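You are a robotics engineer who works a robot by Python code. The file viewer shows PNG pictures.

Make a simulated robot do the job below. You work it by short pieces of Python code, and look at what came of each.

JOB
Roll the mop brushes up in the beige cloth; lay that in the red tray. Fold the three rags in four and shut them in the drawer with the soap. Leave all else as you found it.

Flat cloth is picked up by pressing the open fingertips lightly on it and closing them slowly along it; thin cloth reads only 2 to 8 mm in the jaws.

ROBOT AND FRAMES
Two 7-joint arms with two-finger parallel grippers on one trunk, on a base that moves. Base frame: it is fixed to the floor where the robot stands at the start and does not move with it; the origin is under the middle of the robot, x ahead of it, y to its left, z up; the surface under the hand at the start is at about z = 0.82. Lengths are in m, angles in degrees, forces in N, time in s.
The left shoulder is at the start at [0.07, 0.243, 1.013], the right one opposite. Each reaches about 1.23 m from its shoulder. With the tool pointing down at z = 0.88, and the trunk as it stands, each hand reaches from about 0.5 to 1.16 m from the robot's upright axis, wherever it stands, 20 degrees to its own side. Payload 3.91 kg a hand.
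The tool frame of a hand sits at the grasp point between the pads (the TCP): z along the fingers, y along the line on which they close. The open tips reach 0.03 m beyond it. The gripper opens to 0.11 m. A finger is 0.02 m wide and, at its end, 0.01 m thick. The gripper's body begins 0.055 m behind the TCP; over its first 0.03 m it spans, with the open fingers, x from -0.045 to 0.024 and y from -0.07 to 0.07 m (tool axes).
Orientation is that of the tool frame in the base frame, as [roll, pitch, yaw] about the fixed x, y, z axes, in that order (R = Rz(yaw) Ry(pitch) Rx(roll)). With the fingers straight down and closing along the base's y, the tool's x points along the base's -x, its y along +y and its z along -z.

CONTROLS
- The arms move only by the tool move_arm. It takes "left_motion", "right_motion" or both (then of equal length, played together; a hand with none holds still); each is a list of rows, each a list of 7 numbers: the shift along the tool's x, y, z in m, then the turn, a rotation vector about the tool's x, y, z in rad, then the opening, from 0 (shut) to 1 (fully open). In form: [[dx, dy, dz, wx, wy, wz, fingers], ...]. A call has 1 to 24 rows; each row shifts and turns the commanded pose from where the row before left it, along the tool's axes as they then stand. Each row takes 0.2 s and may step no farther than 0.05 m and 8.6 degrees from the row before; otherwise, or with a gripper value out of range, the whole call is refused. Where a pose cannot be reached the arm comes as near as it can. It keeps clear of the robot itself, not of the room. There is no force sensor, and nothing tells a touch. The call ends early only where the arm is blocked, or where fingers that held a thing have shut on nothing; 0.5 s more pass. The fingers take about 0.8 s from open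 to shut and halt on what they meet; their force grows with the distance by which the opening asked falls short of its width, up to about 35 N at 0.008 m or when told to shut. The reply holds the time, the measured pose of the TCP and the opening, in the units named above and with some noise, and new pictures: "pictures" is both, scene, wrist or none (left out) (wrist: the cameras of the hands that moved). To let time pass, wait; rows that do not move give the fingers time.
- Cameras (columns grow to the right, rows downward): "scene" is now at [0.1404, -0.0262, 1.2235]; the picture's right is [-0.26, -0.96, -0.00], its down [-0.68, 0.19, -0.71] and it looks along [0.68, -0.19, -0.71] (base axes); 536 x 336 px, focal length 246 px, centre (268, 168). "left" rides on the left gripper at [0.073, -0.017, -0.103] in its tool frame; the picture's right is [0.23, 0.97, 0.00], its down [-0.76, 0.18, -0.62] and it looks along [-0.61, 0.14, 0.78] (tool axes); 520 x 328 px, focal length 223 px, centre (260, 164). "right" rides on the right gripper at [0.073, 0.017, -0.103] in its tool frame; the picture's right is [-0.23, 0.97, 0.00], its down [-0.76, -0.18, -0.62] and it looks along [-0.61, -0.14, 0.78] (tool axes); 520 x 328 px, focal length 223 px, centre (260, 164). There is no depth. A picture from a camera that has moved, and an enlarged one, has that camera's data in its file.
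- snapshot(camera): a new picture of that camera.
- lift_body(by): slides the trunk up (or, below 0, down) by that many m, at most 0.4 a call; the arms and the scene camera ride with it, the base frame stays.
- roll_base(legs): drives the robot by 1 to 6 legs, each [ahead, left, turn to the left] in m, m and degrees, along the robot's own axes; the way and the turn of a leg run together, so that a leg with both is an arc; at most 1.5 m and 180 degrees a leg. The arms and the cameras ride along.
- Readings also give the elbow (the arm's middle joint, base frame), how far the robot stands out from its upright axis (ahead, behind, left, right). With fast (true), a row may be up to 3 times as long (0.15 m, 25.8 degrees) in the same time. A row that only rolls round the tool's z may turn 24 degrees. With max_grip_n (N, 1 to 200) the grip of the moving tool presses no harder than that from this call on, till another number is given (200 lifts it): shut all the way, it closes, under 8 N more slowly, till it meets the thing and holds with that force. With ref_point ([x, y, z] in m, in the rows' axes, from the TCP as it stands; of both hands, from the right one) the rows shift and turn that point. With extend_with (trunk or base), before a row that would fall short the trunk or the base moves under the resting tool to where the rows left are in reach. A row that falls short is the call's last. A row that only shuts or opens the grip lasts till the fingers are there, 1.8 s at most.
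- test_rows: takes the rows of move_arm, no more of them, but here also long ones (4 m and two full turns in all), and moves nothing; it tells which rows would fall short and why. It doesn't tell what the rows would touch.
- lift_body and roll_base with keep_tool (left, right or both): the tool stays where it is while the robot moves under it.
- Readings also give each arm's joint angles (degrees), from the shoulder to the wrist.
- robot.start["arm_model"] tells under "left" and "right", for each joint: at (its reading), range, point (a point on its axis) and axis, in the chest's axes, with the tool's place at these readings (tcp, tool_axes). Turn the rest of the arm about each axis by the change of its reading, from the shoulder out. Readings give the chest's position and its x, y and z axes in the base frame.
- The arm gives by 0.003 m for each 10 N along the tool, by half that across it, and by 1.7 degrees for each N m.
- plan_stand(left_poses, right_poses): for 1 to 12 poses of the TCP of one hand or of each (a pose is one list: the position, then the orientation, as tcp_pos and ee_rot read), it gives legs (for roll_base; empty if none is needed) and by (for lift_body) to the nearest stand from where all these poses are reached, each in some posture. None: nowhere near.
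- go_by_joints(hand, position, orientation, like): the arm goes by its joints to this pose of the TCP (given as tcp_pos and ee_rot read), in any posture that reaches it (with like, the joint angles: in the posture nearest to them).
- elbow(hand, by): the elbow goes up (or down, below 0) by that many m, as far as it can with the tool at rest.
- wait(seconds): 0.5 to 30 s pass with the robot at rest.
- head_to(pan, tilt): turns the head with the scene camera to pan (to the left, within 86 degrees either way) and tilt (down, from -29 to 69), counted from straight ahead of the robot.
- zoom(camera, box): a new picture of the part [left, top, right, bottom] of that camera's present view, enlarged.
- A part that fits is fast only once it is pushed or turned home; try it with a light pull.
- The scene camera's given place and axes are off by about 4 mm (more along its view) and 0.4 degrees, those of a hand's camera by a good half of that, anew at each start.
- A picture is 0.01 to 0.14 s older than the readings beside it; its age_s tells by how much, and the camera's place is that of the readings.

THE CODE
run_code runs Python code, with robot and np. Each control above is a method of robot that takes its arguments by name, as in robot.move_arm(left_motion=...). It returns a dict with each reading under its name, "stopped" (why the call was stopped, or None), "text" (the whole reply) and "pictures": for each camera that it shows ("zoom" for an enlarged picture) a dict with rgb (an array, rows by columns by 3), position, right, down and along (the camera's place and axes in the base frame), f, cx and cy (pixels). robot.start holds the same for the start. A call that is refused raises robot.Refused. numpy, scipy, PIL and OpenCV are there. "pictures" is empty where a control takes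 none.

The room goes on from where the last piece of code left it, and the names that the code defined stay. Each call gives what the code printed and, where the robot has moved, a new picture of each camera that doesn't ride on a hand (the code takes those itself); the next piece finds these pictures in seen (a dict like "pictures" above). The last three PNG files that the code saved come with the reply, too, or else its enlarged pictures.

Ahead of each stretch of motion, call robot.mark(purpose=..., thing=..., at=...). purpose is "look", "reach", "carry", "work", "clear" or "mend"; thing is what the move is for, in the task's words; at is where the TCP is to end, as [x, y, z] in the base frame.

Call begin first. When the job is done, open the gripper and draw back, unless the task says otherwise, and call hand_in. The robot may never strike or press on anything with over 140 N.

Request:
begin()

```text
The code runs in /workdir/runs/start0.
time: 0.0
left_tcp_pos: [0.89, 0.0439, 1.0258]
left_ee_rot: [179.9, 0.0, -179.9]
left_opening: 0.11
left_joint angles: [106.6, 23.8, -93.2, 77.3, 103.7, -96.3, 54.0]
left_elbow: [0.559, 0.4269, 1.156]
right_tcp_pos: [0.5863, -0.6111, 0.9906]
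right_ee_rot: [180.0, -0.1, 179.9]
right_opening: 0.11
right_joint angles: [140.5, 86.4, -122.8, 111.4, -81.0, 105.0, -154.6]
right_elbow: [0.127, -0.78, 1.051]
trunk travel left (down, up): [-0.458, 0.482]
robot x, y, heading: [0.0005, 0.0013, 0.1]
stands out: [0.95, 0.27, 0.51, 0.86]
chest position: [0.0088, -0.0037, 1.012]
chest axes: [[1.0, 0.0002, -0.0087], [-0.0002, 1.0, 0.0036], [0.0087, -0.0036, 1.0]]
head pan, tilt: [-15.3, 44.4]
at 0 s; pictures: scene
```

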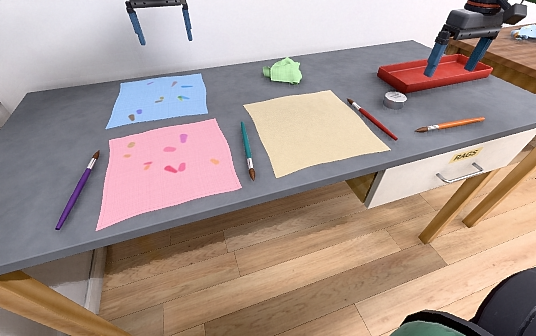

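```python
import numpy as np
from PIL import Image
print(robot.start.keys())
print(robot.start['text'])
print(robot.start['arm_model'])
s=robot.snapshot(camera='scene')
p=s['pictures']['scene']
print({k:v for k,v in p.items() if k!='rgb'})
Image.fromarray(p['rgb']).resize((1608,1008),Image.LANCZOS).save('scene.png')
for c in ['left','right']:
    s=robot.snapshot(camera=c)
    p=s['pictures'][c]
    print({k:v for k,v in p.items() if k!='rgb'})
    Image.fromarray(p['rgb']).resize((1040,656),Image.LANCZOS).save(c+'.png')
```

```text
dict_keys(['stopped', 'text', 'time', 'left_tcp_pos', 'left_ee_rot', 'left_opening', 'left_joint angles', 'left_elbow', 'right_tcp_pos', 'right_ee_rot', 'right_opening', 'right_joint angles', 'right_elbow', 'trunk travel left (down, up)', 'robot x, y, heading', 'stands out', 'chest position', 'chest axes', 'head pan, tilt', 'pictures', 'arm_model'])
time: 0.0
left_tcp_pos: [0.89, 0.0439, 1.0258]
left_ee_rot: [179.9, 0.0, -179.9]
left_opening: 0.11
left_joint angles: [106.6, 23.8, -93.2, 77.3, 103.7, -96.3, 54.0]
left_elbow: [0.559, 0.4269, 1.156]
right_tcp_pos: [0.5863, -0.6111, 0.9906]
right_ee_rot: [180.0, -0.1, 179.9]
right_opening: 0.11
right_joint angles: [140.5, 86.4, -122.8, 111.4, -81.0, 105.0, -154.6]
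right_elbow: [0.127, -0.78, 1.051]
trunk travel left (down, up): [-0.458, 0.482]
robot x, y, heading: [0.0005, 0.0013, 0.1]
stands out: [0.95, 0.27, 0.51, 0.86]
chest position: [0.0088, -0.0037, 1.012]
chest axes: [[1.0, 0.0002, -0.0087], [-0.0002, 1.0, 0.0036], [0.0087, -0.0036, 1.0]]
head pan, tilt: [-15.3, 44.4]
{'left': {'at': [106.61, 23.79, -93.2, 77.34, 103.73, -96.31, 54.05], 'range': [[-66.0, 170.0], [-23.0, 147.0], [-147.0, 147.0], [2.0, 144.0], [-164.0, 164.0], [-115.0, 115.0], [-172.0, 172.0]], 'point': [[0.0612, 0.1596, 0.0007], [0.0612, 0.2462, 0.0004], [0.2031, 0.3118, 0.0438], [0.5491, 0.431, 0.1477], [0.6707, 0.3249, 0.1768], [0.8686, 0.0524, 0.2194], [0.8696, 0.0521, 0.1644]], 'axis': [[0.0, -1.0, 0.0036], [-0.2941, 0.0035, 0.9558], [-0.8746, -0.4044, -0.2676], [0.2721, 0.0475, -0.9611], [-0.5832, 0.8026, -0.1254], [-0.8081, -0.589, -0.0111], [-0.0181, 0.0061, 0.9998]], 'slides': [False, False, False, False, False, False, False], 'tcp': [0.8721, 0.0513, 0.0294], 'tool_axes': [[-0.9998, -0.0023, -0.0181], [-0.0022, 1.0, -0.0061], [0.0181, -0.0061, -0.9998]]}, 'right': {'at': [140.55, 86.35, -122.79, 111.43, -81.01, 105.03, -154.58], 'range': [[-66.0, 170.0], [-23.0, 147.0], [-147.0, 147.0], [2.0, 144.0], [-164.0, 164.0], [-115.0, 115.0], [-172.0, 172.0]], 'point': [[0.0612, -0.1522, 0.0018], [0.0612, -0.2388, 0.0021], [0.0677, -0.4007, 0.0108], [0.118, -0.7764, 0.0424], [0.271, -0.7438, 0.0918], [0.5658, -0.6027, 0.1836], [0.5667, -0.6031, 0.1287]], 'axis': [[0.0, -1.0, 0.0036], [0.7776, -0.0023, -0.6287], [0.04, -0.9978, 0.0531], [-0.3139, 0.0379, 0.9487], [0.8684, 0.4155, 0.2707], [-0.4282, 0.9036, -0.0131], [0.0163, -0.0067, -0.9998]], 'slides': [False, False, False, False, False, False, False], 'tcp': [0.5689, -0.604, -0.0063], 'tool_axes': [[-0.9999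, 0.001, -0.0163], [0.0011, 1.0, -0.0067], [0.0163, -0.0067, -0.9998]]}}
{'position': array([ 0.1404, -0.0262,  1.2235]), 'right': array([-0.2636, -0.9646, -0.0012]), 'down': array([-0.6815,  0.1871, -0.7075]), 'along': array([ 0.6827, -0.1857, -0.7067]), 'f': 246.0, 'cx': 268.0, 'cy': 168.0, 'age_s': 0.048}
{'position': array([0.8166, 0.0263, 1.1285]), 'right': array([-0.2301,  0.9732,  0.0013]), 'down': array([0.7609, 0.1791, 0.6236]), 'along': array([ 0.6067,  0.1445, -0.7817]), 'f': 223.0, 'cx': 260.0, 'cy': 164.0, 'age_s': 0.049}
{'position': array([ 0.5141, -0.594 ,  1.093 ]), 'right': array([2.277e-01, 9.737e-01, 4.000e-04]), 'down': array([ 0.7625, -0.1785,  0.6219]), 'along': array([ 0.6057, -0.1413, -0.7831]), 'f': 223.0, 'cx': 260.0, 'cy': 164.0, 'age_s': 0.034}
at 0 s; pictures: scene.png, left.png, right.png
```

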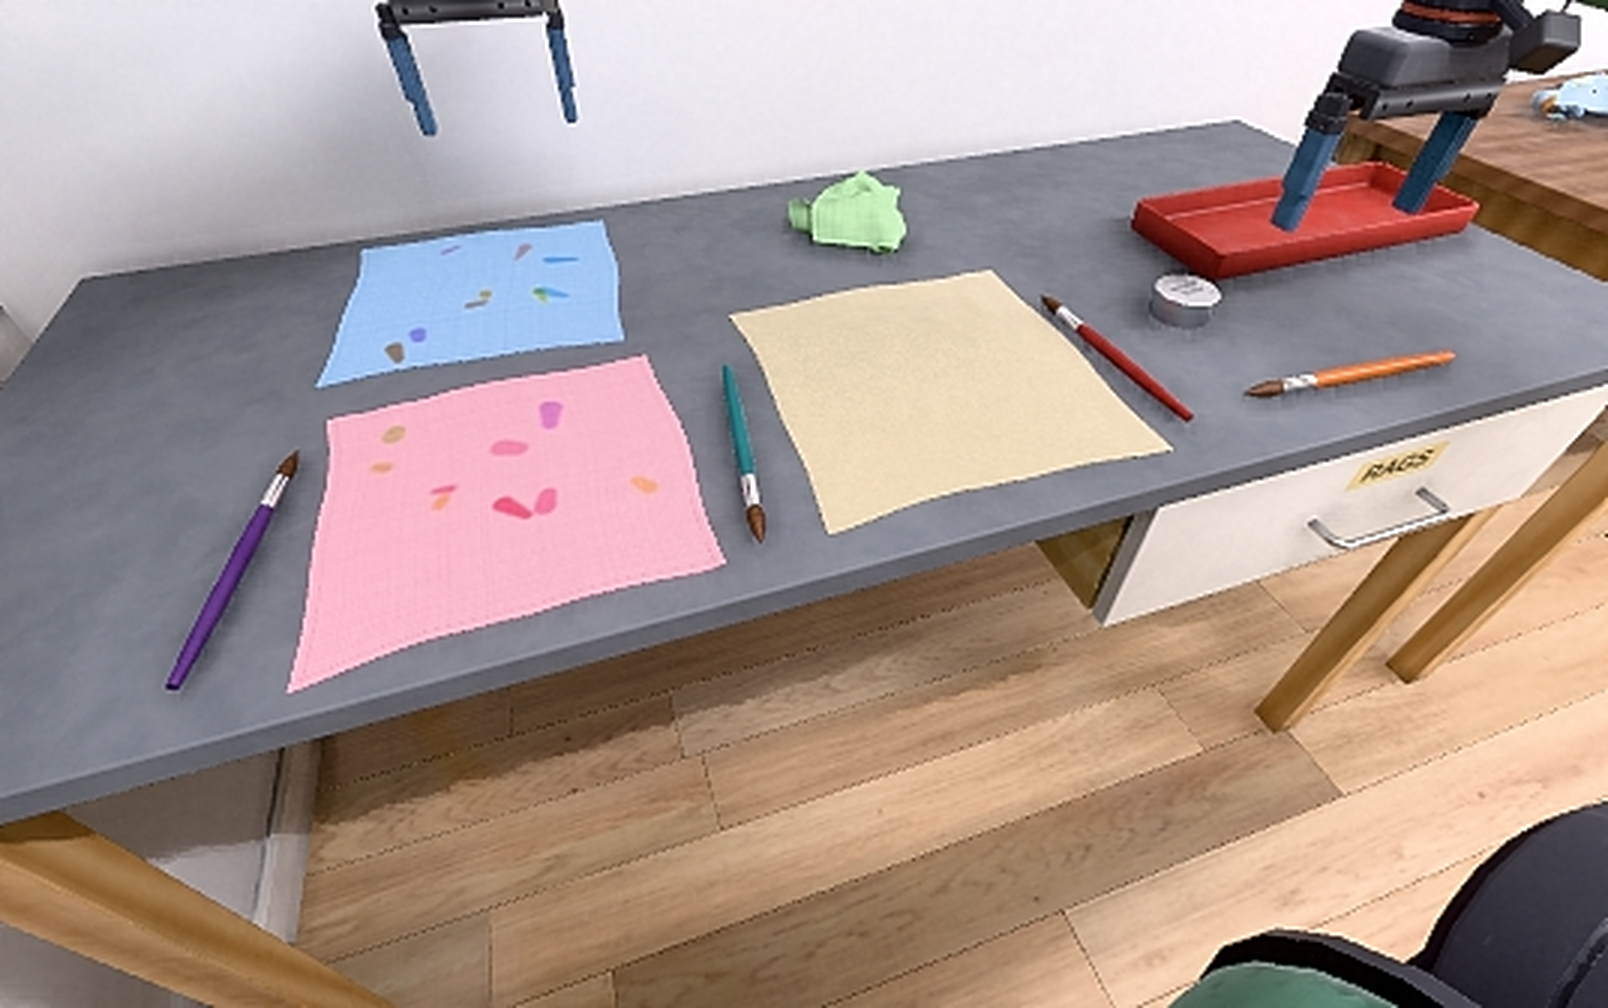

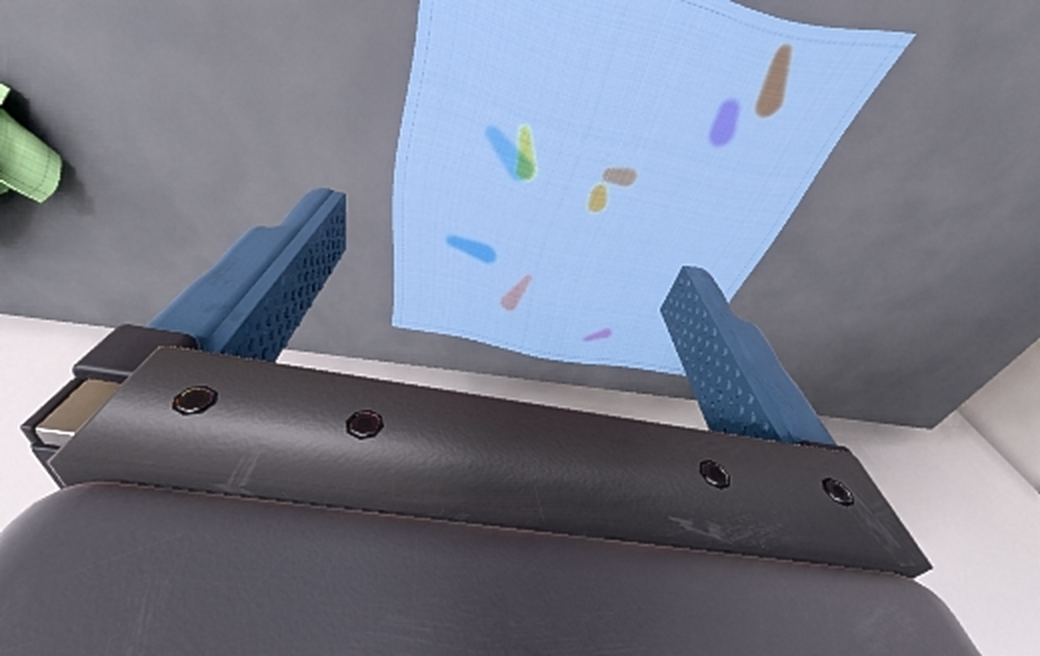

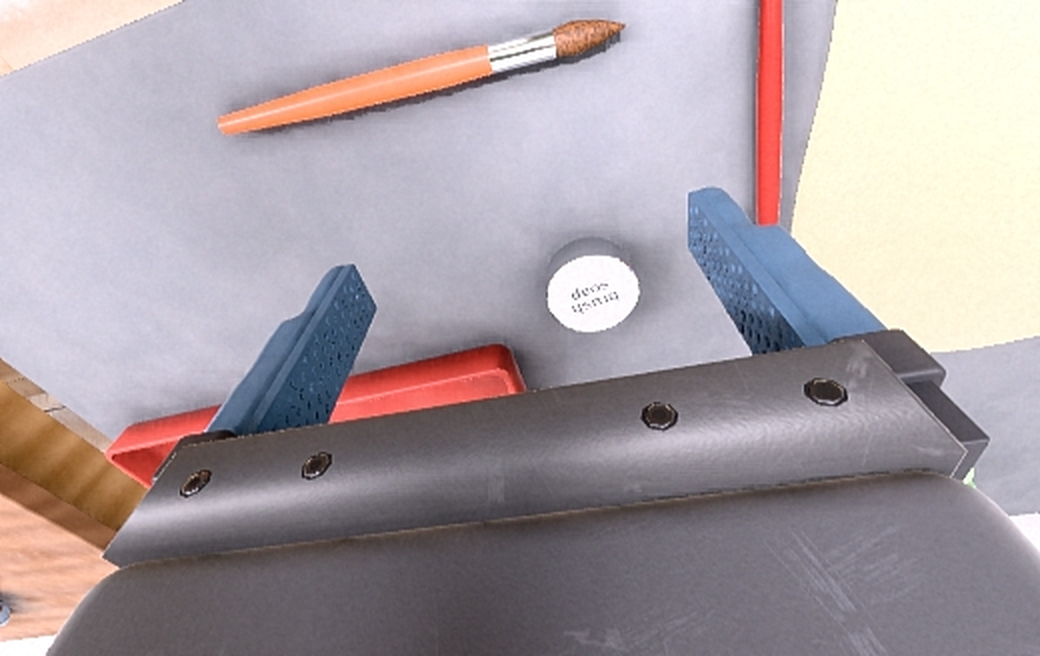

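```python
def zm(cam,box,name):
    s=robot.zoom(camera=cam,box=box)
    p=s['pictures']['zoom']
    Image.fromarray(p['rgb']).save(name)
    print(p['rgb'].shape,{k:v for k,v in p.items() if k!='rgb'})
    return p
z1=zm('scene',[240,40,330,100],'z1.png')
z2=zm('scene',[330,40,510,150],'z2.png')
z3=zm('scene',[350,110,536,230],'z3.png')
```

```text
(336, 536, 3) {'position': array([ 0.1404, -0.0262,  1.2235]), 'right': array([-0.2636, -0.9646, -0.0012]), 'down': array([-0.6815,  0.1871, -0.7075]), 'along': array([ 0.6827, -0.1857, -0.7067]), 'f': 1377.4, 'cx': 172.8, 'cy': 716.8, 'age_s': 0.048}
(336, 536, 3) {'position': array([ 0.1404, -0.0262,  1.2235]), 'right': array([-0.2636, -0.9646, -0.0012]), 'down': array([-0.6815,  0.1871, -0.7075]), 'along': array([ 0.6827, -0.1857, -0.7067]), 'f': 732.4, 'cx': -184.6, 'cy': 385.4, 'age_s': 0.048}
(336, 536, 3) {'position': array([ 0.1404, -0.0262,  1.2235]), 'right': array([-0.2636, -0.9646, -0.0012]), 'down': array([-0.6815,  0.1871, -0.7075]), 'along': array([ 0.6827, -0.1857, -0.7067]), 'f': 688.7, 'cx': -214.4, 'cy': 162.4, 'age_s': 0.048}
at 0 s; pictures: z1.png, z2.png, z3.png
```

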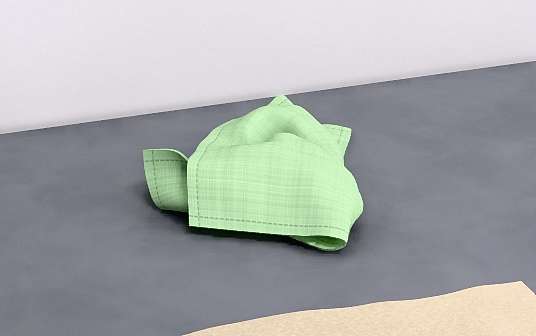

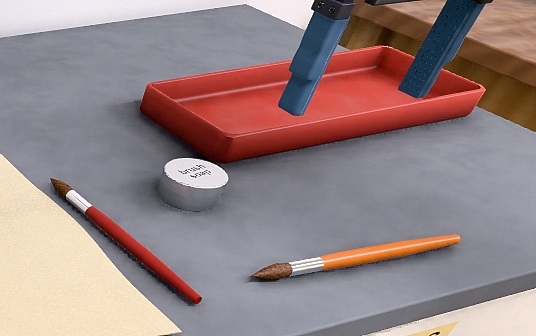

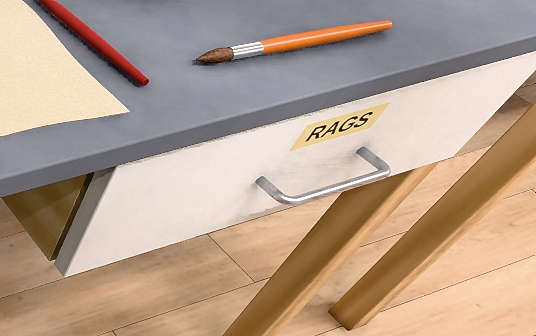

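```python
import cv2
from scipy.spatial.transform import Rotation as Rot
def ray(p,u,v):
    d=np.array(p['along'])+(u-p['cx'])/p['f']*np.array(p['right'])+(v-p['cy'])/p['f']*np.array(p['down'])
    return np.array(p['position']),d/np.linalg.norm(d)
def onz(p,u,v,z):
    o,d=ray(p,u,v); return o+d*(z-o[2])/d[2]
def proj(p,X):
    X=np.asarray(X,float)-np.array(p['position'])
    a=X@np.array(p['along'])
    return np.stack([p['cx']+p['f']*(X@np.array(p['right']))/a,p['cy']+p['f']*(X@np.array(p['down']))/a],-1)
def tri(*obs):
    A=np.zeros((3,3));b=np.zeros(3);rs=[]
    for p,u,v in obs:
        o,d=ray(p,u,v);M=np.eye(3)-np.outer(d,d);A+=M;b+=M@o;rs.append((o,M))
    X=np.linalg.solve(A,b)
    return X,[round(float(np.linalg.norm(M@(X-o))),4) for o,M in rs]
def snap(c): return robot.snapshot(camera=c)['pictures'][c]
def topdown(p,z,xr,yr,res=0.001,grid=0.05,name=None):
    xs=np.arange(xr[1],xr[0],-res);ys=np.arange(yr[1],yr[0],-res)
    Y,X=np.meshgrid(ys,xs)
    P=np.stack([X,Y,np.full_like(X,z)],-1)
    uv=proj(p,P).astype(np.float32)
    a=(P-np.array(p['position']))@np.array(p['along'])
    uv[a<=0]=-10
    im=cv2.remap(np.ascontiguousarray(p['rgb']),uv[...,0]-0.5,uv[...,1]-0.5,cv2.INTER_CUBIC)
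    if grid:
        ov=im.copy()
        for x in np.arange(np.ceil(xr[0]/grid)*grid,xr[1],grid):
            r=int(round((xr[1]-x)/res));cv2.line(ov,(0,r),(im.shape[1],r),(255,255,0),1)
        for y in np.arange(np.ceil(yr[0]/grid)*grid,yr[1],grid):
            c=int(round((yr[1]-y)/res));cv2.line(ov,(c,0),(c,im.shape[0]),(255,255,0),1)
        im=cv2.addWeighted(im,0.75,ov,0.25,0)
        for x in np.arange(np.ceil(xr[0]/grid)*grid,xr[1],grid):
            r=int(round((xr[1]-x)/res));cv2.putText(im,'%.2f'%x,(2,r-2),0,0.4,(255,0,0),1)
        for y in np.arange(np.ceil(yr[0]/grid)*grid,yr[1],grid):
            c=int(round((yr[1]-y)/res));cv2.putText(im,'%.2f'%y,(c-18,12),0,0.4,(255,0,0),1)
    if name: Image.fromarray(im).save(name)
    return im
S0=snap('scene');L0=snap('left');R0=snap('right')
np.set_printoptions(precision=4,suppress=True)
# blue rag corners
print(tri((S0,317/3,386/3),(L0,915/2,35/2)))
print(tri((S0,604/3,221/3),(L0,393/2,326/2)))
print(tri((S0,1244/3,394/3),(R0,626/2,26/2)))
print(tri((S0,1454/3,356/3),(R0,219/2,126/2)))
print(tri((z2,195,172),(R0,593/2,293/2)))
topdown(S0,0.82,(0.3,1.2),(-1.2,0.5),0.001,0.1,'top.png')
```

```text
(array([0.7916, 0.2565, 0.8228]), [0.0015, 0.0015])
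(array([ 1.0764, -0.0241,  0.823 ]), [0.0016, 0.0016])
(array([ 0.5488, -0.5455,  0.8279]), [0.0036, 0.0036])
(array([ 0.5419, -0.7653,  0.8354]), [0.0028, 0.0028])
(array([ 0.6937, -0.5823,  0.8455]), [0.0054, 0.0054])
at 0 s; pictures: top.png
```

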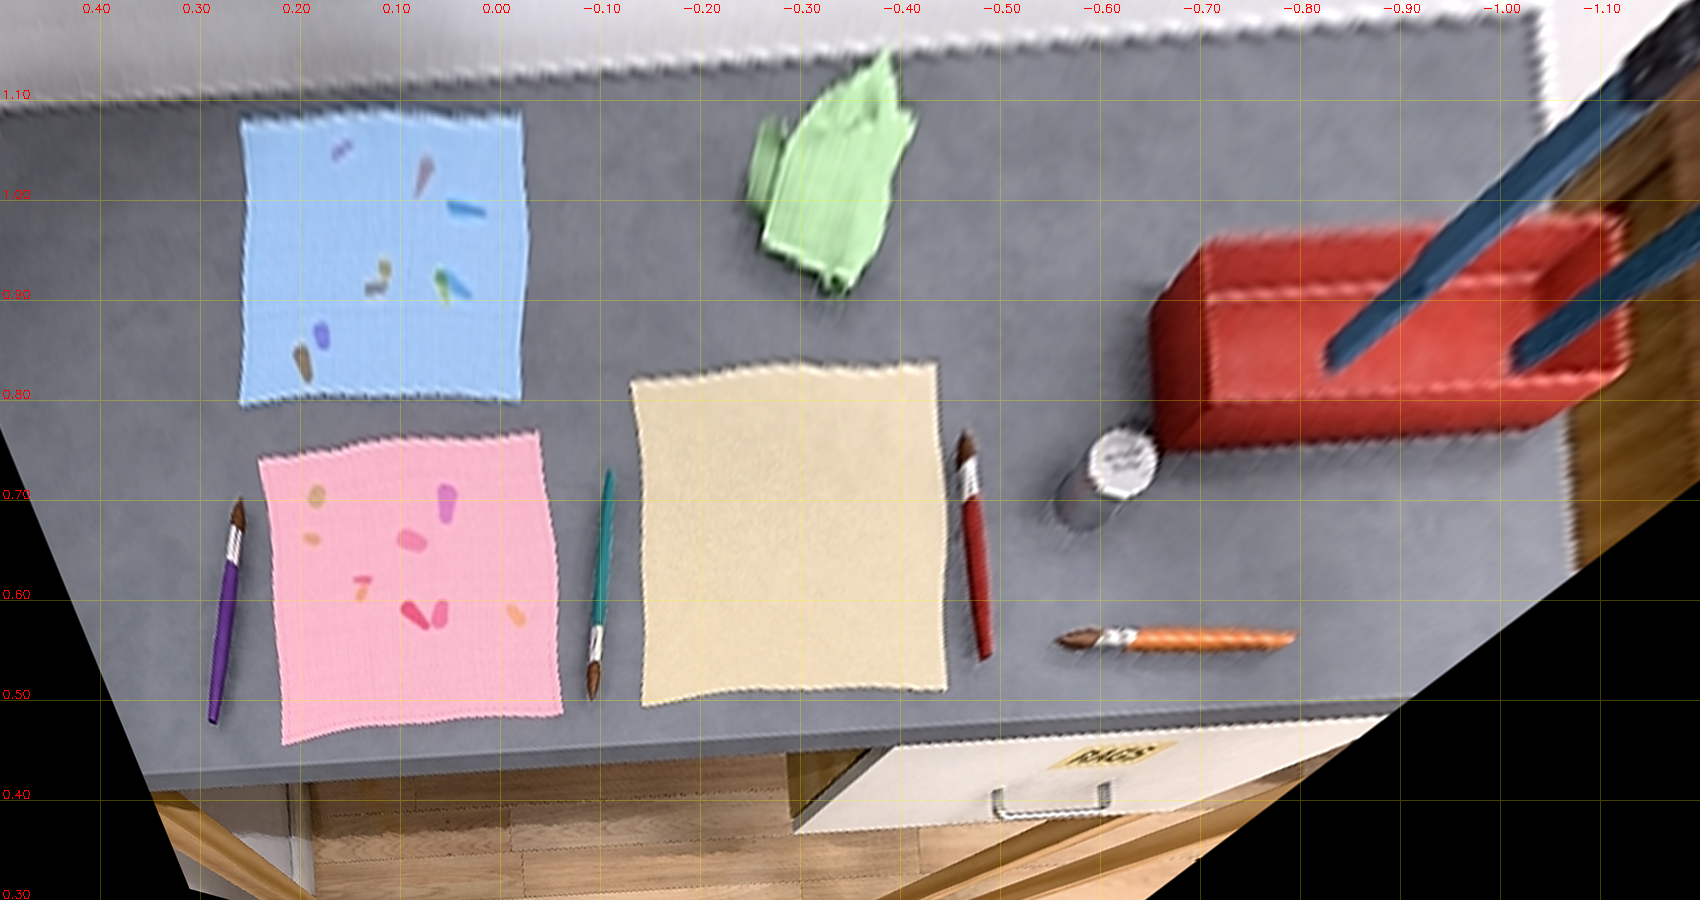

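```python
print(onz(S0,100,290,0),onz(S0,104,250,0))
print(onz(L0,935/2,428/2,0.82),onz(S0,80/3,279/3,0.82),onz(S0,1240/3,120/3,0.82))
robot.mark(purpose='look',thing='drawer and room',at=[0.5863,-0.6111,0.9906])
r=robot.head_to(pan=-60,tilt=35)
S1=r['pictures']['scene']
Image.fromarray(S1['rgb']).resize((1608,1008),Image.LANCZOS).save('scene.png')
print(r['text'])
```

```text
[0.7479 0.6289 0.    ] [0.9605 0.649  0.    ]
[1.0878 0.5513 0.82  ] [1.087  0.5534 0.82  ] [ 1.1888 -1.0406  0.82  ]
time: 1.5
left_tcp_pos: [0.8898, 0.0436, 1.026]
left_ee_rot: [179.9, 0.0, -179.9]
left_opening: 0.11
left_joint angles: [106.6, 23.8, -93.2, 77.3, 103.7, -96.4, 54.1]
left_elbow: [0.559, 0.427, 1.157]
right_tcp_pos: [0.586, -0.6114, 0.9907]
right_ee_rot: [179.9, -0.1, 179.9]
right_opening: 0.11
right_joint angles: [140.5, 86.4, -122.8, 111.4, -81.0, 105.1, -154.6]
right_elbow: [0.127, -0.78, 1.05]
trunk travel left (down, up): [-0.458, 0.482]
robot x, y, heading: [0.0005, 0.0013, 0.1]
stands out: [0.95, 0.27, 0.51, 0.86]
chest position: [0.0088, -0.0037, 1.012]
chest axes: [[1.0, 0.0002, -0.0086], [-0.0002, 1.0, 0.0037], [0.0086, -0.0037, 1.0]]
head pan, tilt: [-60.1, 34.9]
at 2 s; pictures: scene, scene.png
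```

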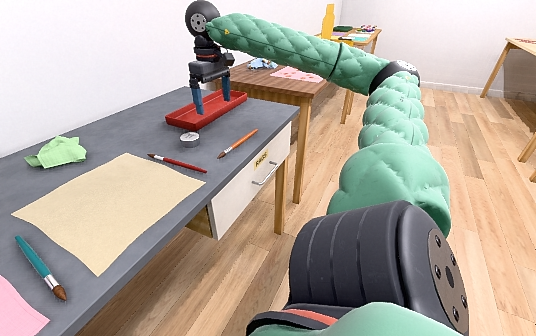

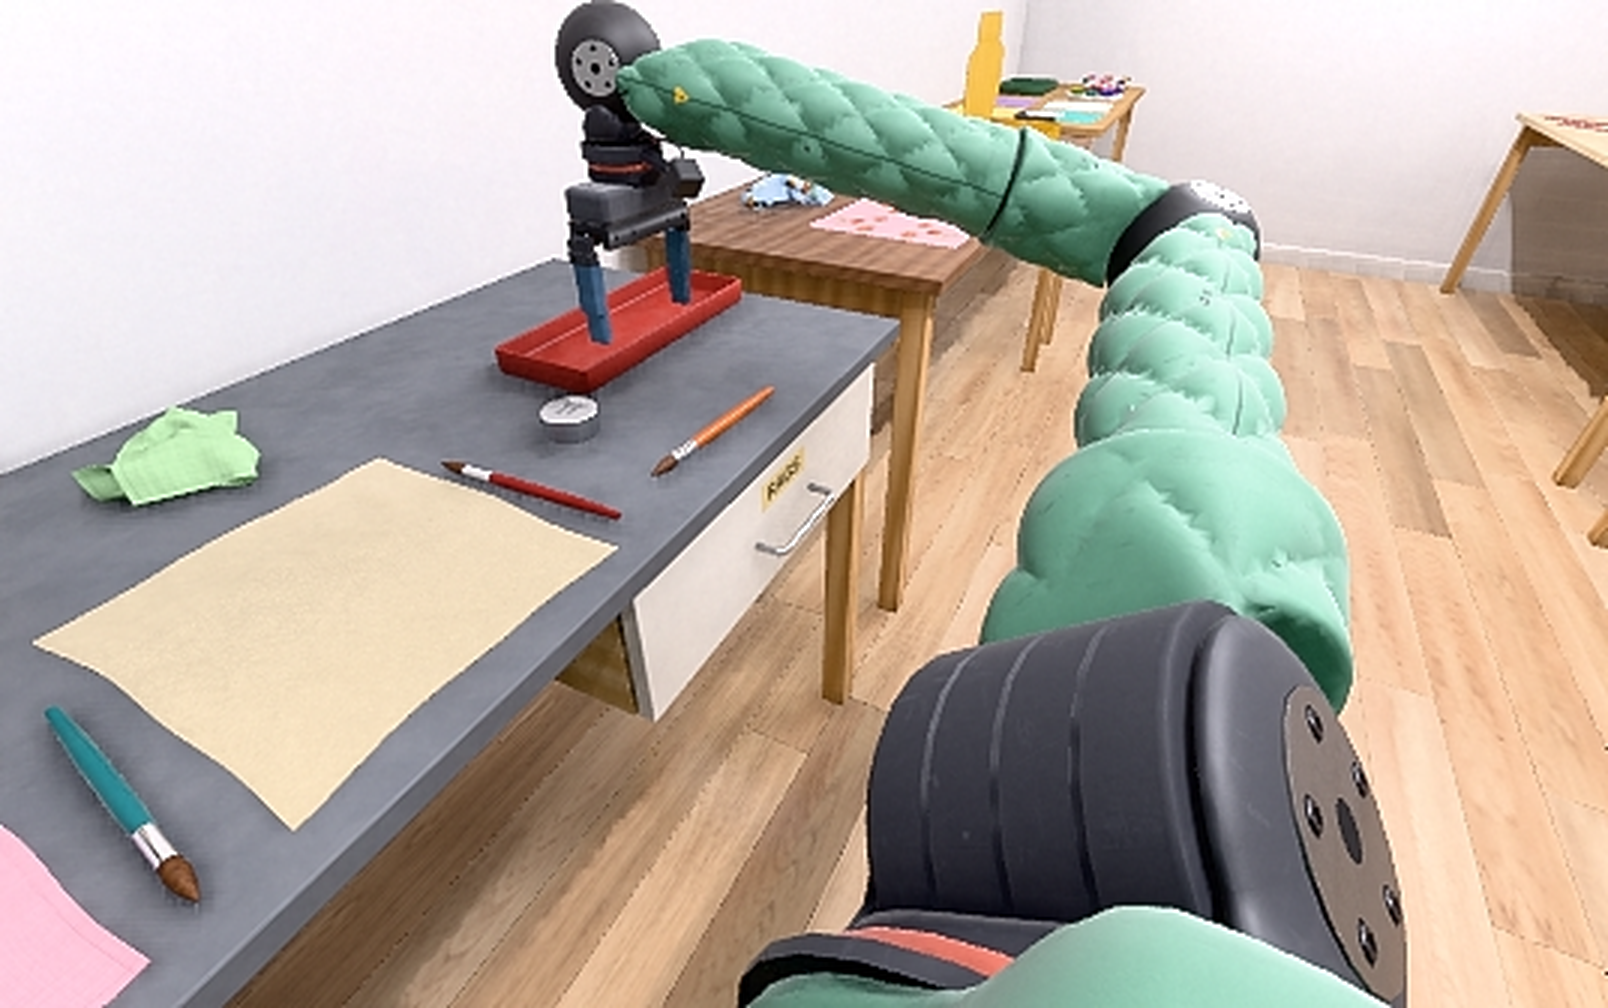

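```python
z1=zm('scene',[235,40,335,102],'z1.png')
z2=zm('scene',[305,5,395,61],'z2.png')
z3=zm('scene',[190,100,320,245],'z3.png')
```

```text
(336, 536, 3) {'position': array([ 0.1052, -0.0817,  1.2379]), 'right': array([-0.8663, -0.4994,  0.0057]), 'down': array([-0.293 ,  0.499 , -0.8156]), 'along': array([ 0.4045, -0.7082, -0.5787]), 'f': 1318.4, 'cx': 176.9, 'cy': 687.9, 'age_s': 0.032}
(336, 536, 3) {'position': array([ 0.1052, -0.0817,  1.2379]), 'right': array([-0.8663, -0.4994,  0.0057]), 'down': array([-0.293 ,  0.499 , -0.8156]), 'along': array([ 0.4045, -0.7082, -0.5787]), 'f': 1464.9, 'cx': -220.4, 'cy': 972.0, 'age_s': 0.032}
(336, 536, 3) {'position': array([ 0.1052, -0.0817,  1.2379]), 'right': array([-0.8663, -0.4994,  0.0057]), 'down': array([-0.293 ,  0.499 , -0.8156]), 'along': array([ 0.4045, -0.7082, -0.5787]), 'f': 570.0, 'cx': 298.1, 'cy': 157.6, 'age_s': 0.032}
at 2 s; pictures: z1.png, z2.png, z3.png
```

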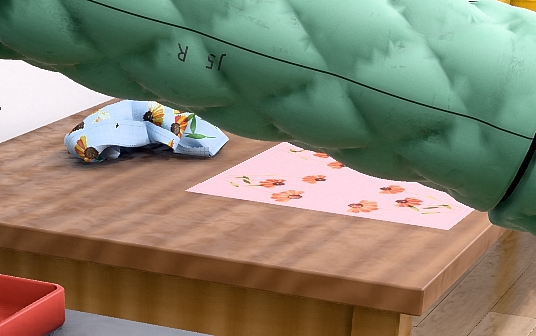

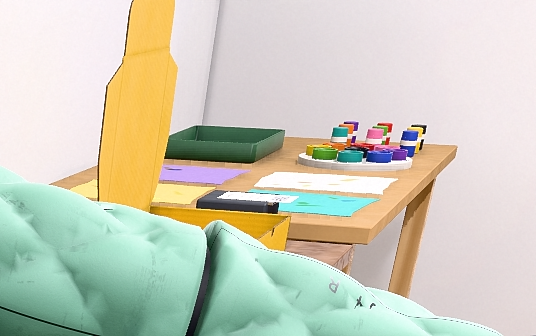

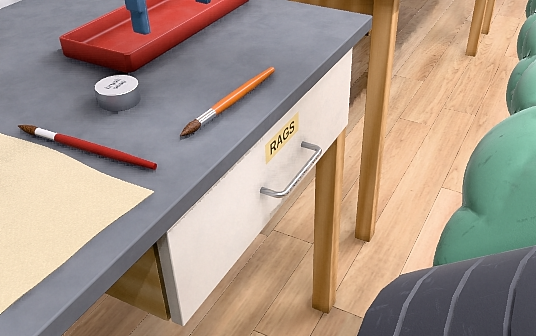

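```python
from scipy.optimize import least_squares
from scipy.interpolate import CubicSpline, PchipInterpolator
from scipy.spatial.transform import Slerp
AM=robot.start['arm_model']
def fk(h,q):
    m=AM[h];R=np.eye(3);t=np.zeros(3);pts=[]
    for i in range(7):
        a=np.array(m['axis'][i]);a=a/np.linalg.norm(a);p=np.array(m['point'][i])
        pts.append(R@p+t)
        Ri=Rot.from_rotvec(a*np.radians(q[i]-m['at'][i])).as_matrix()
        t=t+R@(p-Ri@p);R=R@Ri
    return R@np.array(m['tcp'])+t,R@np.array(m['tool_axes']).T,pts
def ik(h,p,R,q0,chest,head=0,w=0.002):
    C=Rot.from_euler('z',head,degrees=True).as_matrix()
    pc=C.T@(np.array(p)-chest);Rc=C.T@R
    rg=np.array(AM[h]['range']);q0=np.clip(np.array(q0,float),rg[:,0]+.5,rg[:,1]-.5)
    def f(q):
        P,Q,_=fk(h,q)
        return np.r_[(P-pc)*10,Rot.from_matrix(Q@Rc.T).as_rotvec()*2,w*np.radians(q-q0)]
    s=least_squares(f,q0,bounds=(rg[:,0],rg[:,1]))
    P,Q,pts=fk(h,s.x)
    return s.x,np.linalg.norm(s.fun[:6]),C@pts[3]+chest
TH=3.6
def ori(yaw,tilt=0,lean=0):
    # tool down with given yaw; tilt: about tool x, lean: about tool y
    return (Rot.from_euler('xyz',[180,0,yaw],degrees=True)*Rot.from_euler('x',tilt,degrees=True)*Rot.from_euler('y',lean,degrees=True)).as_matrix()
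def rotv(ax,deg): return Rot.from_rotvec(np.array(ax,float)/np.linalg.norm(ax)*np.radians(deg)).as_matrix()
for lift in [0.15,0.25,0.35]:
  chest=np.array([0.03,-0.28,1.012+lift])
  print('lift',lift)
  for h,y,yaw,q0 in [('left',-0.21,90,[106,50,-93,100,103,-96,-36]),('right',-0.35,-90,[106,50,-93,100,103,-96,-36]),('right',-0.35,90,[106,50,-93,100,-77,96,-36]),('right',-0.35,-90,[106,50,-93,100,-77,96,144])]:
    q=q0
    for a in [0,40,-55]:
        R=rotv([0,1,0],a)@ori(yaw)
        q,e,el=ik(h,[0.68,y,0.85],R,q,chest)
        print(h,yaw,a,q.round(0),round(e,3),el.round(2))
```

```text
lift 0.15
left 90 0 [  87.   37. -101.  114.   83.  -80.  -12.] 0.0 [0.54 0.26 1.13]
left 90 40 [ 80.  32. -95.  96. 117. -98. -25.] 0.0 [0.56 0.22 1.08]
left 90 -55 [  75.   40. -102.  130.   13.  -88.    8.] 0.0 [0.51 0.28 1.04]
right -90 0 [  87.   38. -101.  115.   83.  -79.  -12.] 0.0 [ 0.54 -0.82  1.14]
right -90 40 [ 80.  33. -95.  96. 117. -98. -26.] 0.0 [ 0.56 -0.78  1.08]
right -90 -55 [  74.   41. -101.  130.   13.  -87.    8.] 0.0 [ 0.51 -0.84  1.05]
right 90 0 [  87.   38. -101.  115.  -97.   79.  -12.] 0.0 [ 0.54 -0.82  1.14]
right 90 40 [ 80.  33. -95.  96. -63.  98. -26.] 0.0 [ 0.56 -0.78  1.08]
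right 90 -55 [  87.   37. -115.  130. -164.   84.   19.] 0.0 [ 0.54 -0.82  1.13]
right -90 0 [  87.   38. -101.  115.  -97.   79.  168.] 0.0 [ 0.54 -0.82  1.14]
right -90 40 [ 80.  33. -95.  96. -63.  98. 154.] 0.0 [ 0.56 -0.78  1.08]
right -90 -55 [  59.   41.  -82.  130. -164.   89.  172.] 0.213 [ 0.47 -0.85  0.95]
lift 0.25
left 90 0 [  80.   36. -104.  111.   75.  -75.  -12.] 0.0 [0.54 0.25 1.18]
left 90 40 [ 73.  30. -96.  91. 111. -95. -29.] 0.0 [0.56 0.21 1.12]
left 90 -55 [  66.   39. -103.  124.    3.  -84.    9.] 0.0 [0.49 0.28 1.08]
right -90 0 [  80.   36. -104.  111.   75.  -75.  -13.] 0.0 [ 0.54 -0.81  1.18]
right -90 40 [ 73.  31. -96.  92. 111. -95. -29.] 0.0 [ 0.55 -0.76  1.13]
right -90 -55 [  65.   39. -102.  124.    3.  -83.    9.] 0.0 [ 0.49 -0.84  1.08]
right 90 0 [  80.   36. -104.  111. -105.   75.  -13.] 0.0 [ 0.54 -0.81  1.18]
right 90 40 [ 73.  31. -96.  92. -69.  95. -29.] 0.0 [ 0.55 -0.76  1.13]
right 90 -55 [ 103.   15. -147.  124. -164.   76.   53.] 0.015 [ 0.61 -0.64  1.36]
right -90 0 [  80.   36. -104.  111. -105.   75.  167.] 0.0 [ 0.54 -0.81  1.18]
right -90 40 [ 73.  31. -96.  92. -69.  95. 151.] 0.0 [ 0.55 -0.76  1.13]
right -90 -55 [  56.   41.  -86.  123. -164.   82.  172.] 0.434 [ 0.45 -0.85  1.03]
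lift 0.35
left 90 0 [  73.   34. -106.  105.   69.  -70.  -13.] 0.0 [0.54 0.24 1.22]
left 90 40 [ 67.  28. -97.  85. 105. -93. -34.] 0.0 [0.55 0.19 1.17]
left 90 -55 [  57.   37. -103.  116.   -5.  -79.   11.] 0.0 [0.47 0.26 1.11]
right -90 0 [  73.   34. -106.  105.   69.  -70.  -14.] 0.0 [ 0.54 -0.79  1.22]
right -90 40 [ 67.  28. -97.  85. 105. -92. -34.] 0.0 [ 0.55 -0.74  1.17]
right -90 -55 [  57.   38. -102.  116.   -5.  -78.   11.] 0.0 [ 0.47 -0.82  1.12]
right 90 0 [  73.   34. -106.  105. -111.   70.  -14.] 0.0 [ 0.54 -0.79  1.22]
right 90 40 [ 67.  28. -97.  85. -75.  93. -34.] 0.0 [ 0.55 -0.74  1.17]
right 90 -55 [  93.   13. -147.  115. -164.   76.   53.] 0.165 [ 0.62 -0.62  1.37]
right -90 0 [  73.   34. -106.  105. -111.   70.  166.] 0.0 [ 0.54 -0.79  1.22]
right -90 40 [ 67.  28. -97.  85. -75.  93. 146.] 0.0 [ 0.55 -0.74  1.17]
right -90 -55 [  53.   39.  -89.  115. -164.   75.  172.] 0.622 [ 0.44 -0.83  1.1 ]
at 2 s; pictures: none, as the robot has not moved
```

```python
robot.mark(purpose='reach',thing='mop brushes and beige cloth',at=[0.65,-0.83,1.24])
r=robot.lift_body(by=0.25)
r=robot.roll_base(legs=[[0.02,-0.30,3.5]])
r=robot.head_to(pan=0,tilt=48)
print(r['text'])
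S2=r['pictures']['scene']
Image.fromarray(S2['rgb']).resize((1608,1008),Image.LANCZOS).save('scene.png')
topdown(S2,0.82,(0.3,1.2),(-1.2,0.5),0.001,0.1,'top.png')
```

```text
time: 9.5
left_tcp_pos: [0.9141, -0.1916, 1.276]
left_ee_rot: [179.9, 0.0, -176.2]
left_opening: 0.11
left_joint angles: [106.7, 24.0, -93.2, 77.8, 103.9, -96.4, 54.2]
left_elbow: [0.558, 0.171, 1.407]
right_tcp_pos: [0.6538, -0.8658, 1.2405]
right_ee_rot: [179.9, -0.1, -176.4]
right_opening: 0.11
right_joint angles: [139.7, 86.6, -121.7, 111.6, -81.0, 105.3, -154.4]
right_elbow: [0.205, -1.064, 1.298]
trunk travel left (down, up): [-0.707, 0.233]
robot x, y, heading: [0.0298, -0.2918, 3.6]
stands out: [0.95, 0.27, 0.51, 0.86]
chest position: [0.0403, -0.2973, 1.2614]
chest axes: [[0.9979, 0.0648, -0.0088], [-0.0647, 0.9979, 0.0037], [0.009, -0.0031, 1.0]]
head pan, tilt: [0.0, 48.1]
at 10 s; pictures: scene, scene.png, top.png
```

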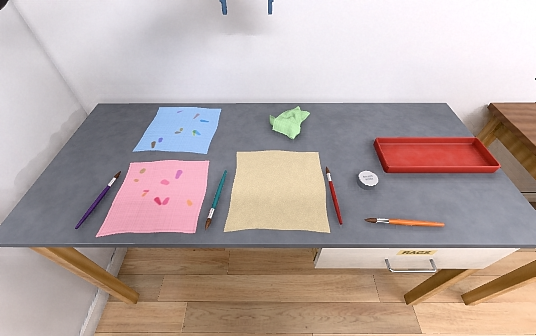

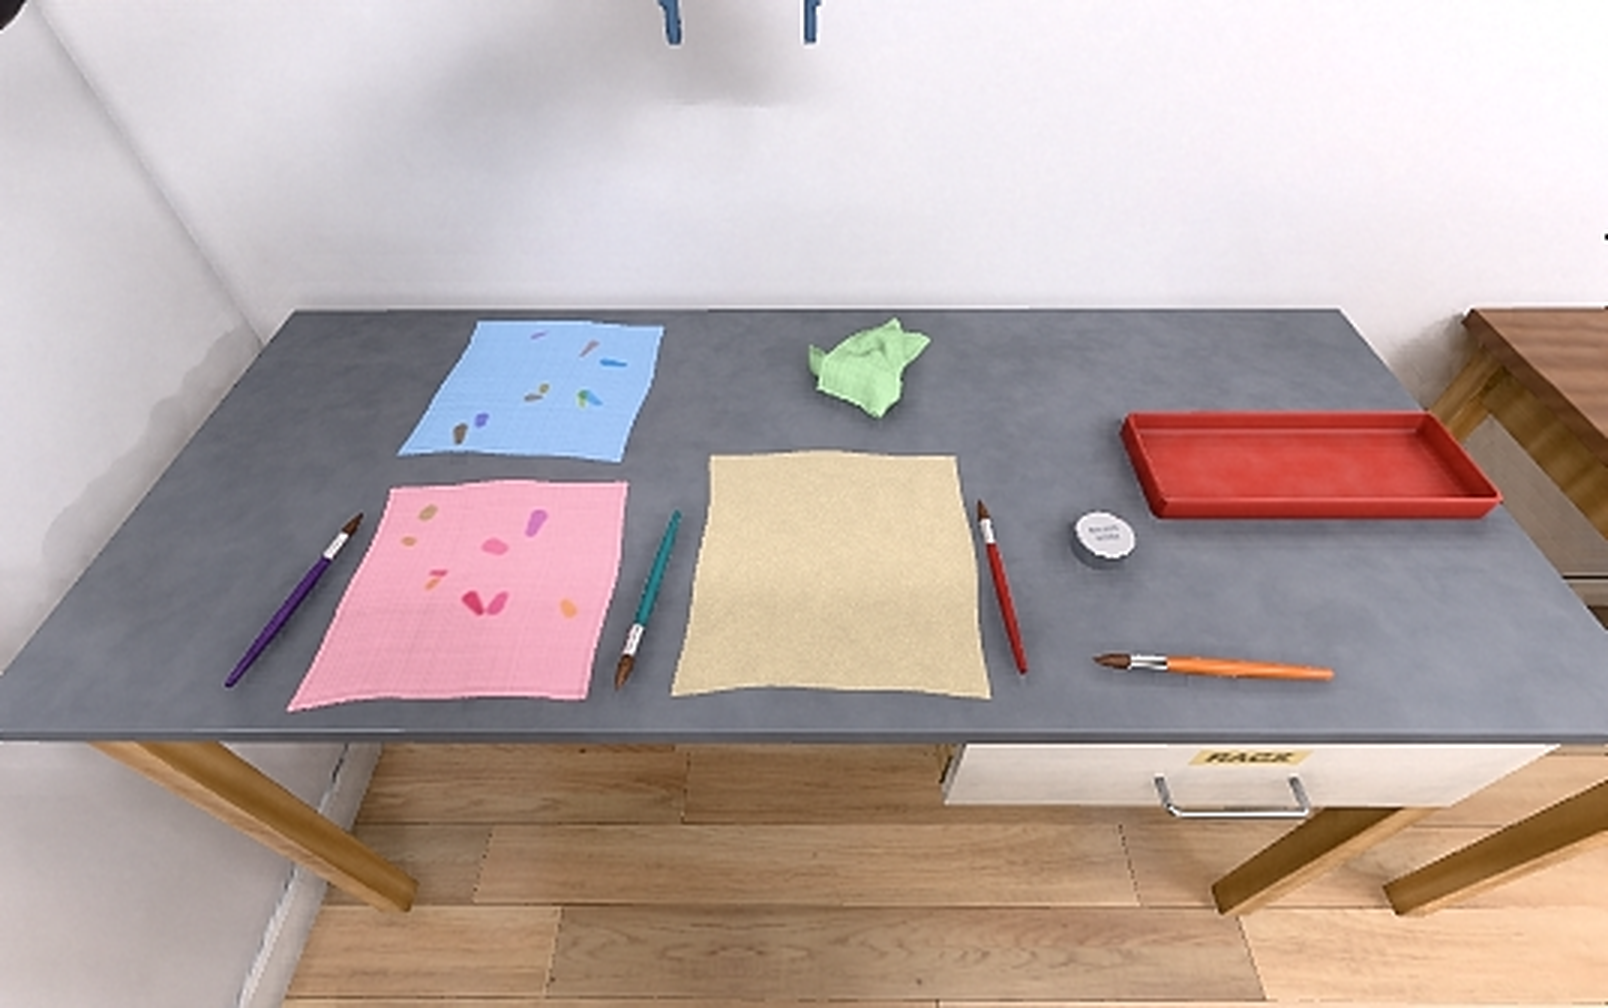

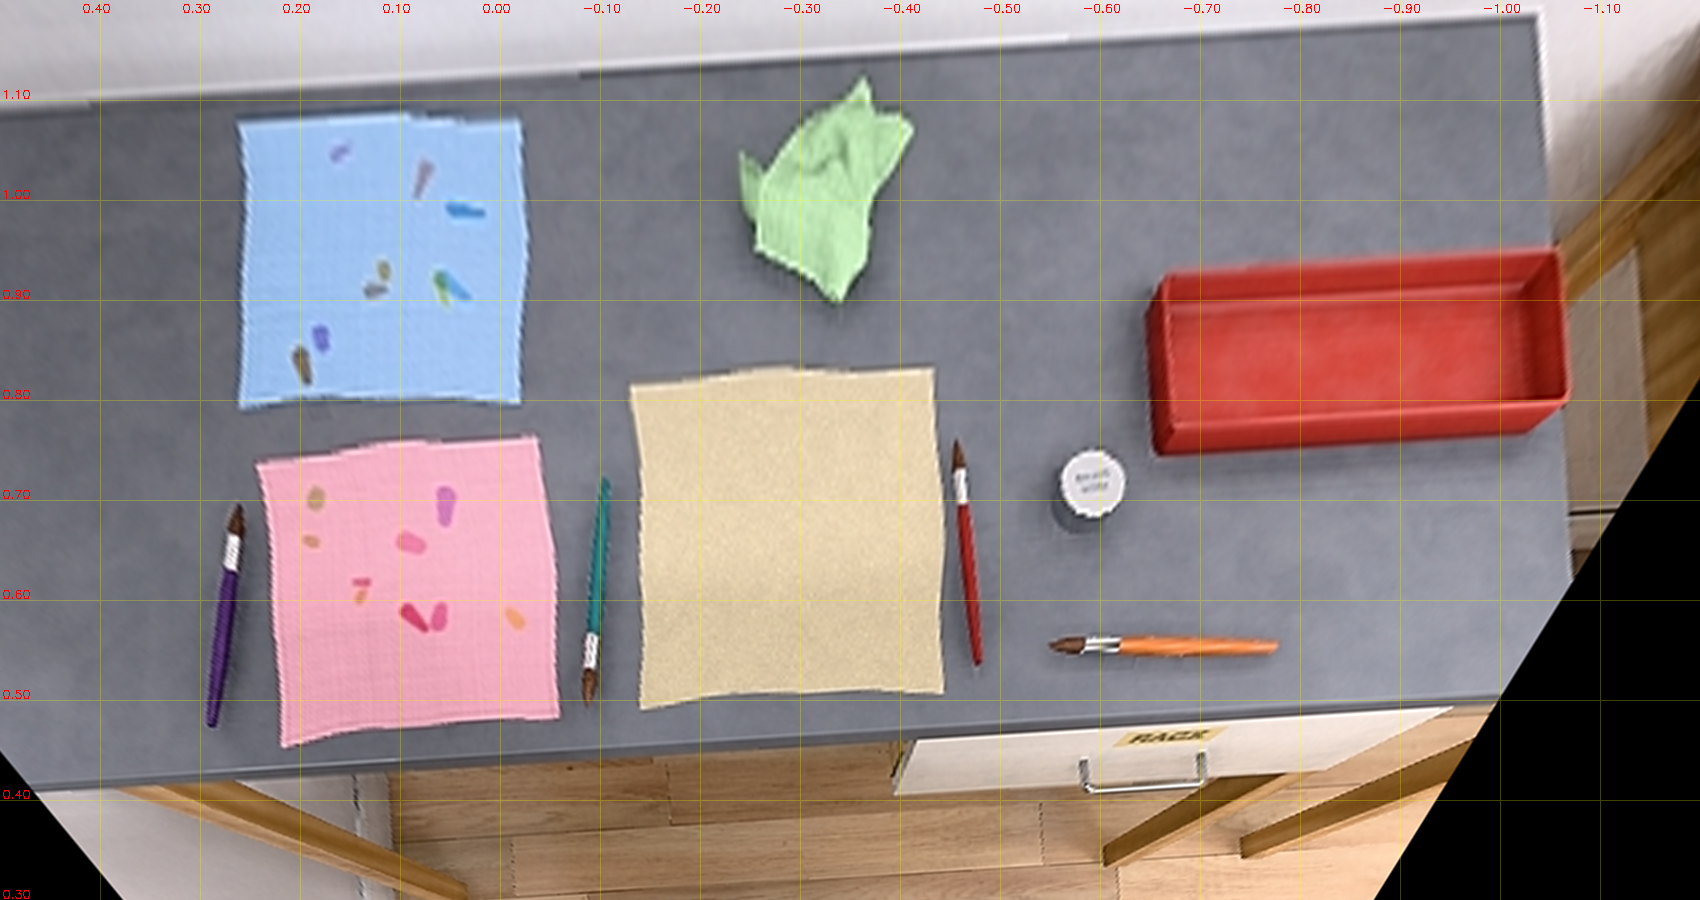

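```python
CT=Rot.from_euler('z',TH,degrees=True).as_matrix()   # table axes -> base
def B(p): return CT@np.array(p,float)
def T(p): return CT.T@np.array(p,float)
def camT(p):
    q=dict(p)
    for k in ['position','right','down','along']: q[k]=T(p[k])
    return q
def snap(c): return camT(robot.snapshot(camera=c)['pictures'][c])
def zoomT(c,box): return camT(robot.zoom(camera=c,box=[float(b) for b in box])['pictures']['zoom'])
def drawgrid(im,xr,yr,res,grid):
    ov=im.copy()
    gx=np.arange(np.ceil(xr[0]/grid)*grid,xr[1],grid);gy=np.arange(np.ceil(yr[0]/grid)*grid,yr[1],grid)
    for x in gx:
        r=int(round((xr[1]-x)/res));cv2.line(ov,(0,r),(im.shape[1],r),(255,255,0),1)
    for y in gy:
        c=int(round((yr[1]-y)/res));cv2.line(ov,(c,0),(c,im.shape[0]),(255,255,0),1)
    im=cv2.addWeighted(im,0.75,ov,0.25,0)
    for x in gx:
        r=int(round((xr[1]-x)/res));cv2.putText(im,'%.2f'%x,(2,r-2),0,0.45,(255,0,0),1)
    for y in gy:
        c=int(round((yr[1]-y)/res));cv2.putText(im,'%.2f'%y,(c-20,12),0,0.45,(255,0,0),1)
    return im
def hires(z,xr,yr,res=0.0005,grid=0.05,name='top.png',cam='scene',tile=0.3):
    p0=snap(cam)
    H,Wd=p0['rgb'].shape[:2]
    xs=np.arange(xr[1],xr[0],-res);ys=np.arange(yr[1],yr[0],-res)
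    out=np.zeros((len(xs),len(ys),3),np.uint8)
    nx=max(1,int(np.ceil((xr[1]-xr[0])/tile)));ny=max(1,int(np.ceil((yr[1]-yr[0])/tile)))
    for ia in np.array_split(np.arange(len(xs)),nx):
        for ja in np.array_split(np.arange(len(ys)),ny):
            Y,X=np.meshgrid(ys[ja],xs[ia]);P=np.stack([X,Y,np.full_like(X,z)],-1)
            uv=proj(p0,P)
            box=[max(0,uv[...,0].min()-2),max(0,uv[...,1].min()-2),min(Wd,uv[...,0].max()+2),min(H,uv[...,1].max()+2)]
            try: p=zoomT(cam,box)
            except Exception as e: p=p0
            uv=proj(p,P).astype(np.float32)
            out[ia[0]:ia[-1]+1,ja[0]:ja[-1]+1]=cv2.remap(np.ascontiguousarray(p['rgb']),uv[...,0]-0.5,uv[...,1]-0.5,cv2.INTER_CUBIC)
    im=drawgrid(out.copy(),xr,yr,res,grid) if grid else out
    if name: Image.fromarray(im).save(name)
    return out
a=hires(0.827,(0.42,0.86),(-0.45,0.30),name='t1.png')
b=hires(0.827,(0.42,0.86),(-0.85,-0.10),name='t2.png')
print(robot.wait.__doc__)
```

```text
None
at 10 s; pictures: t1.png, t2.png
```

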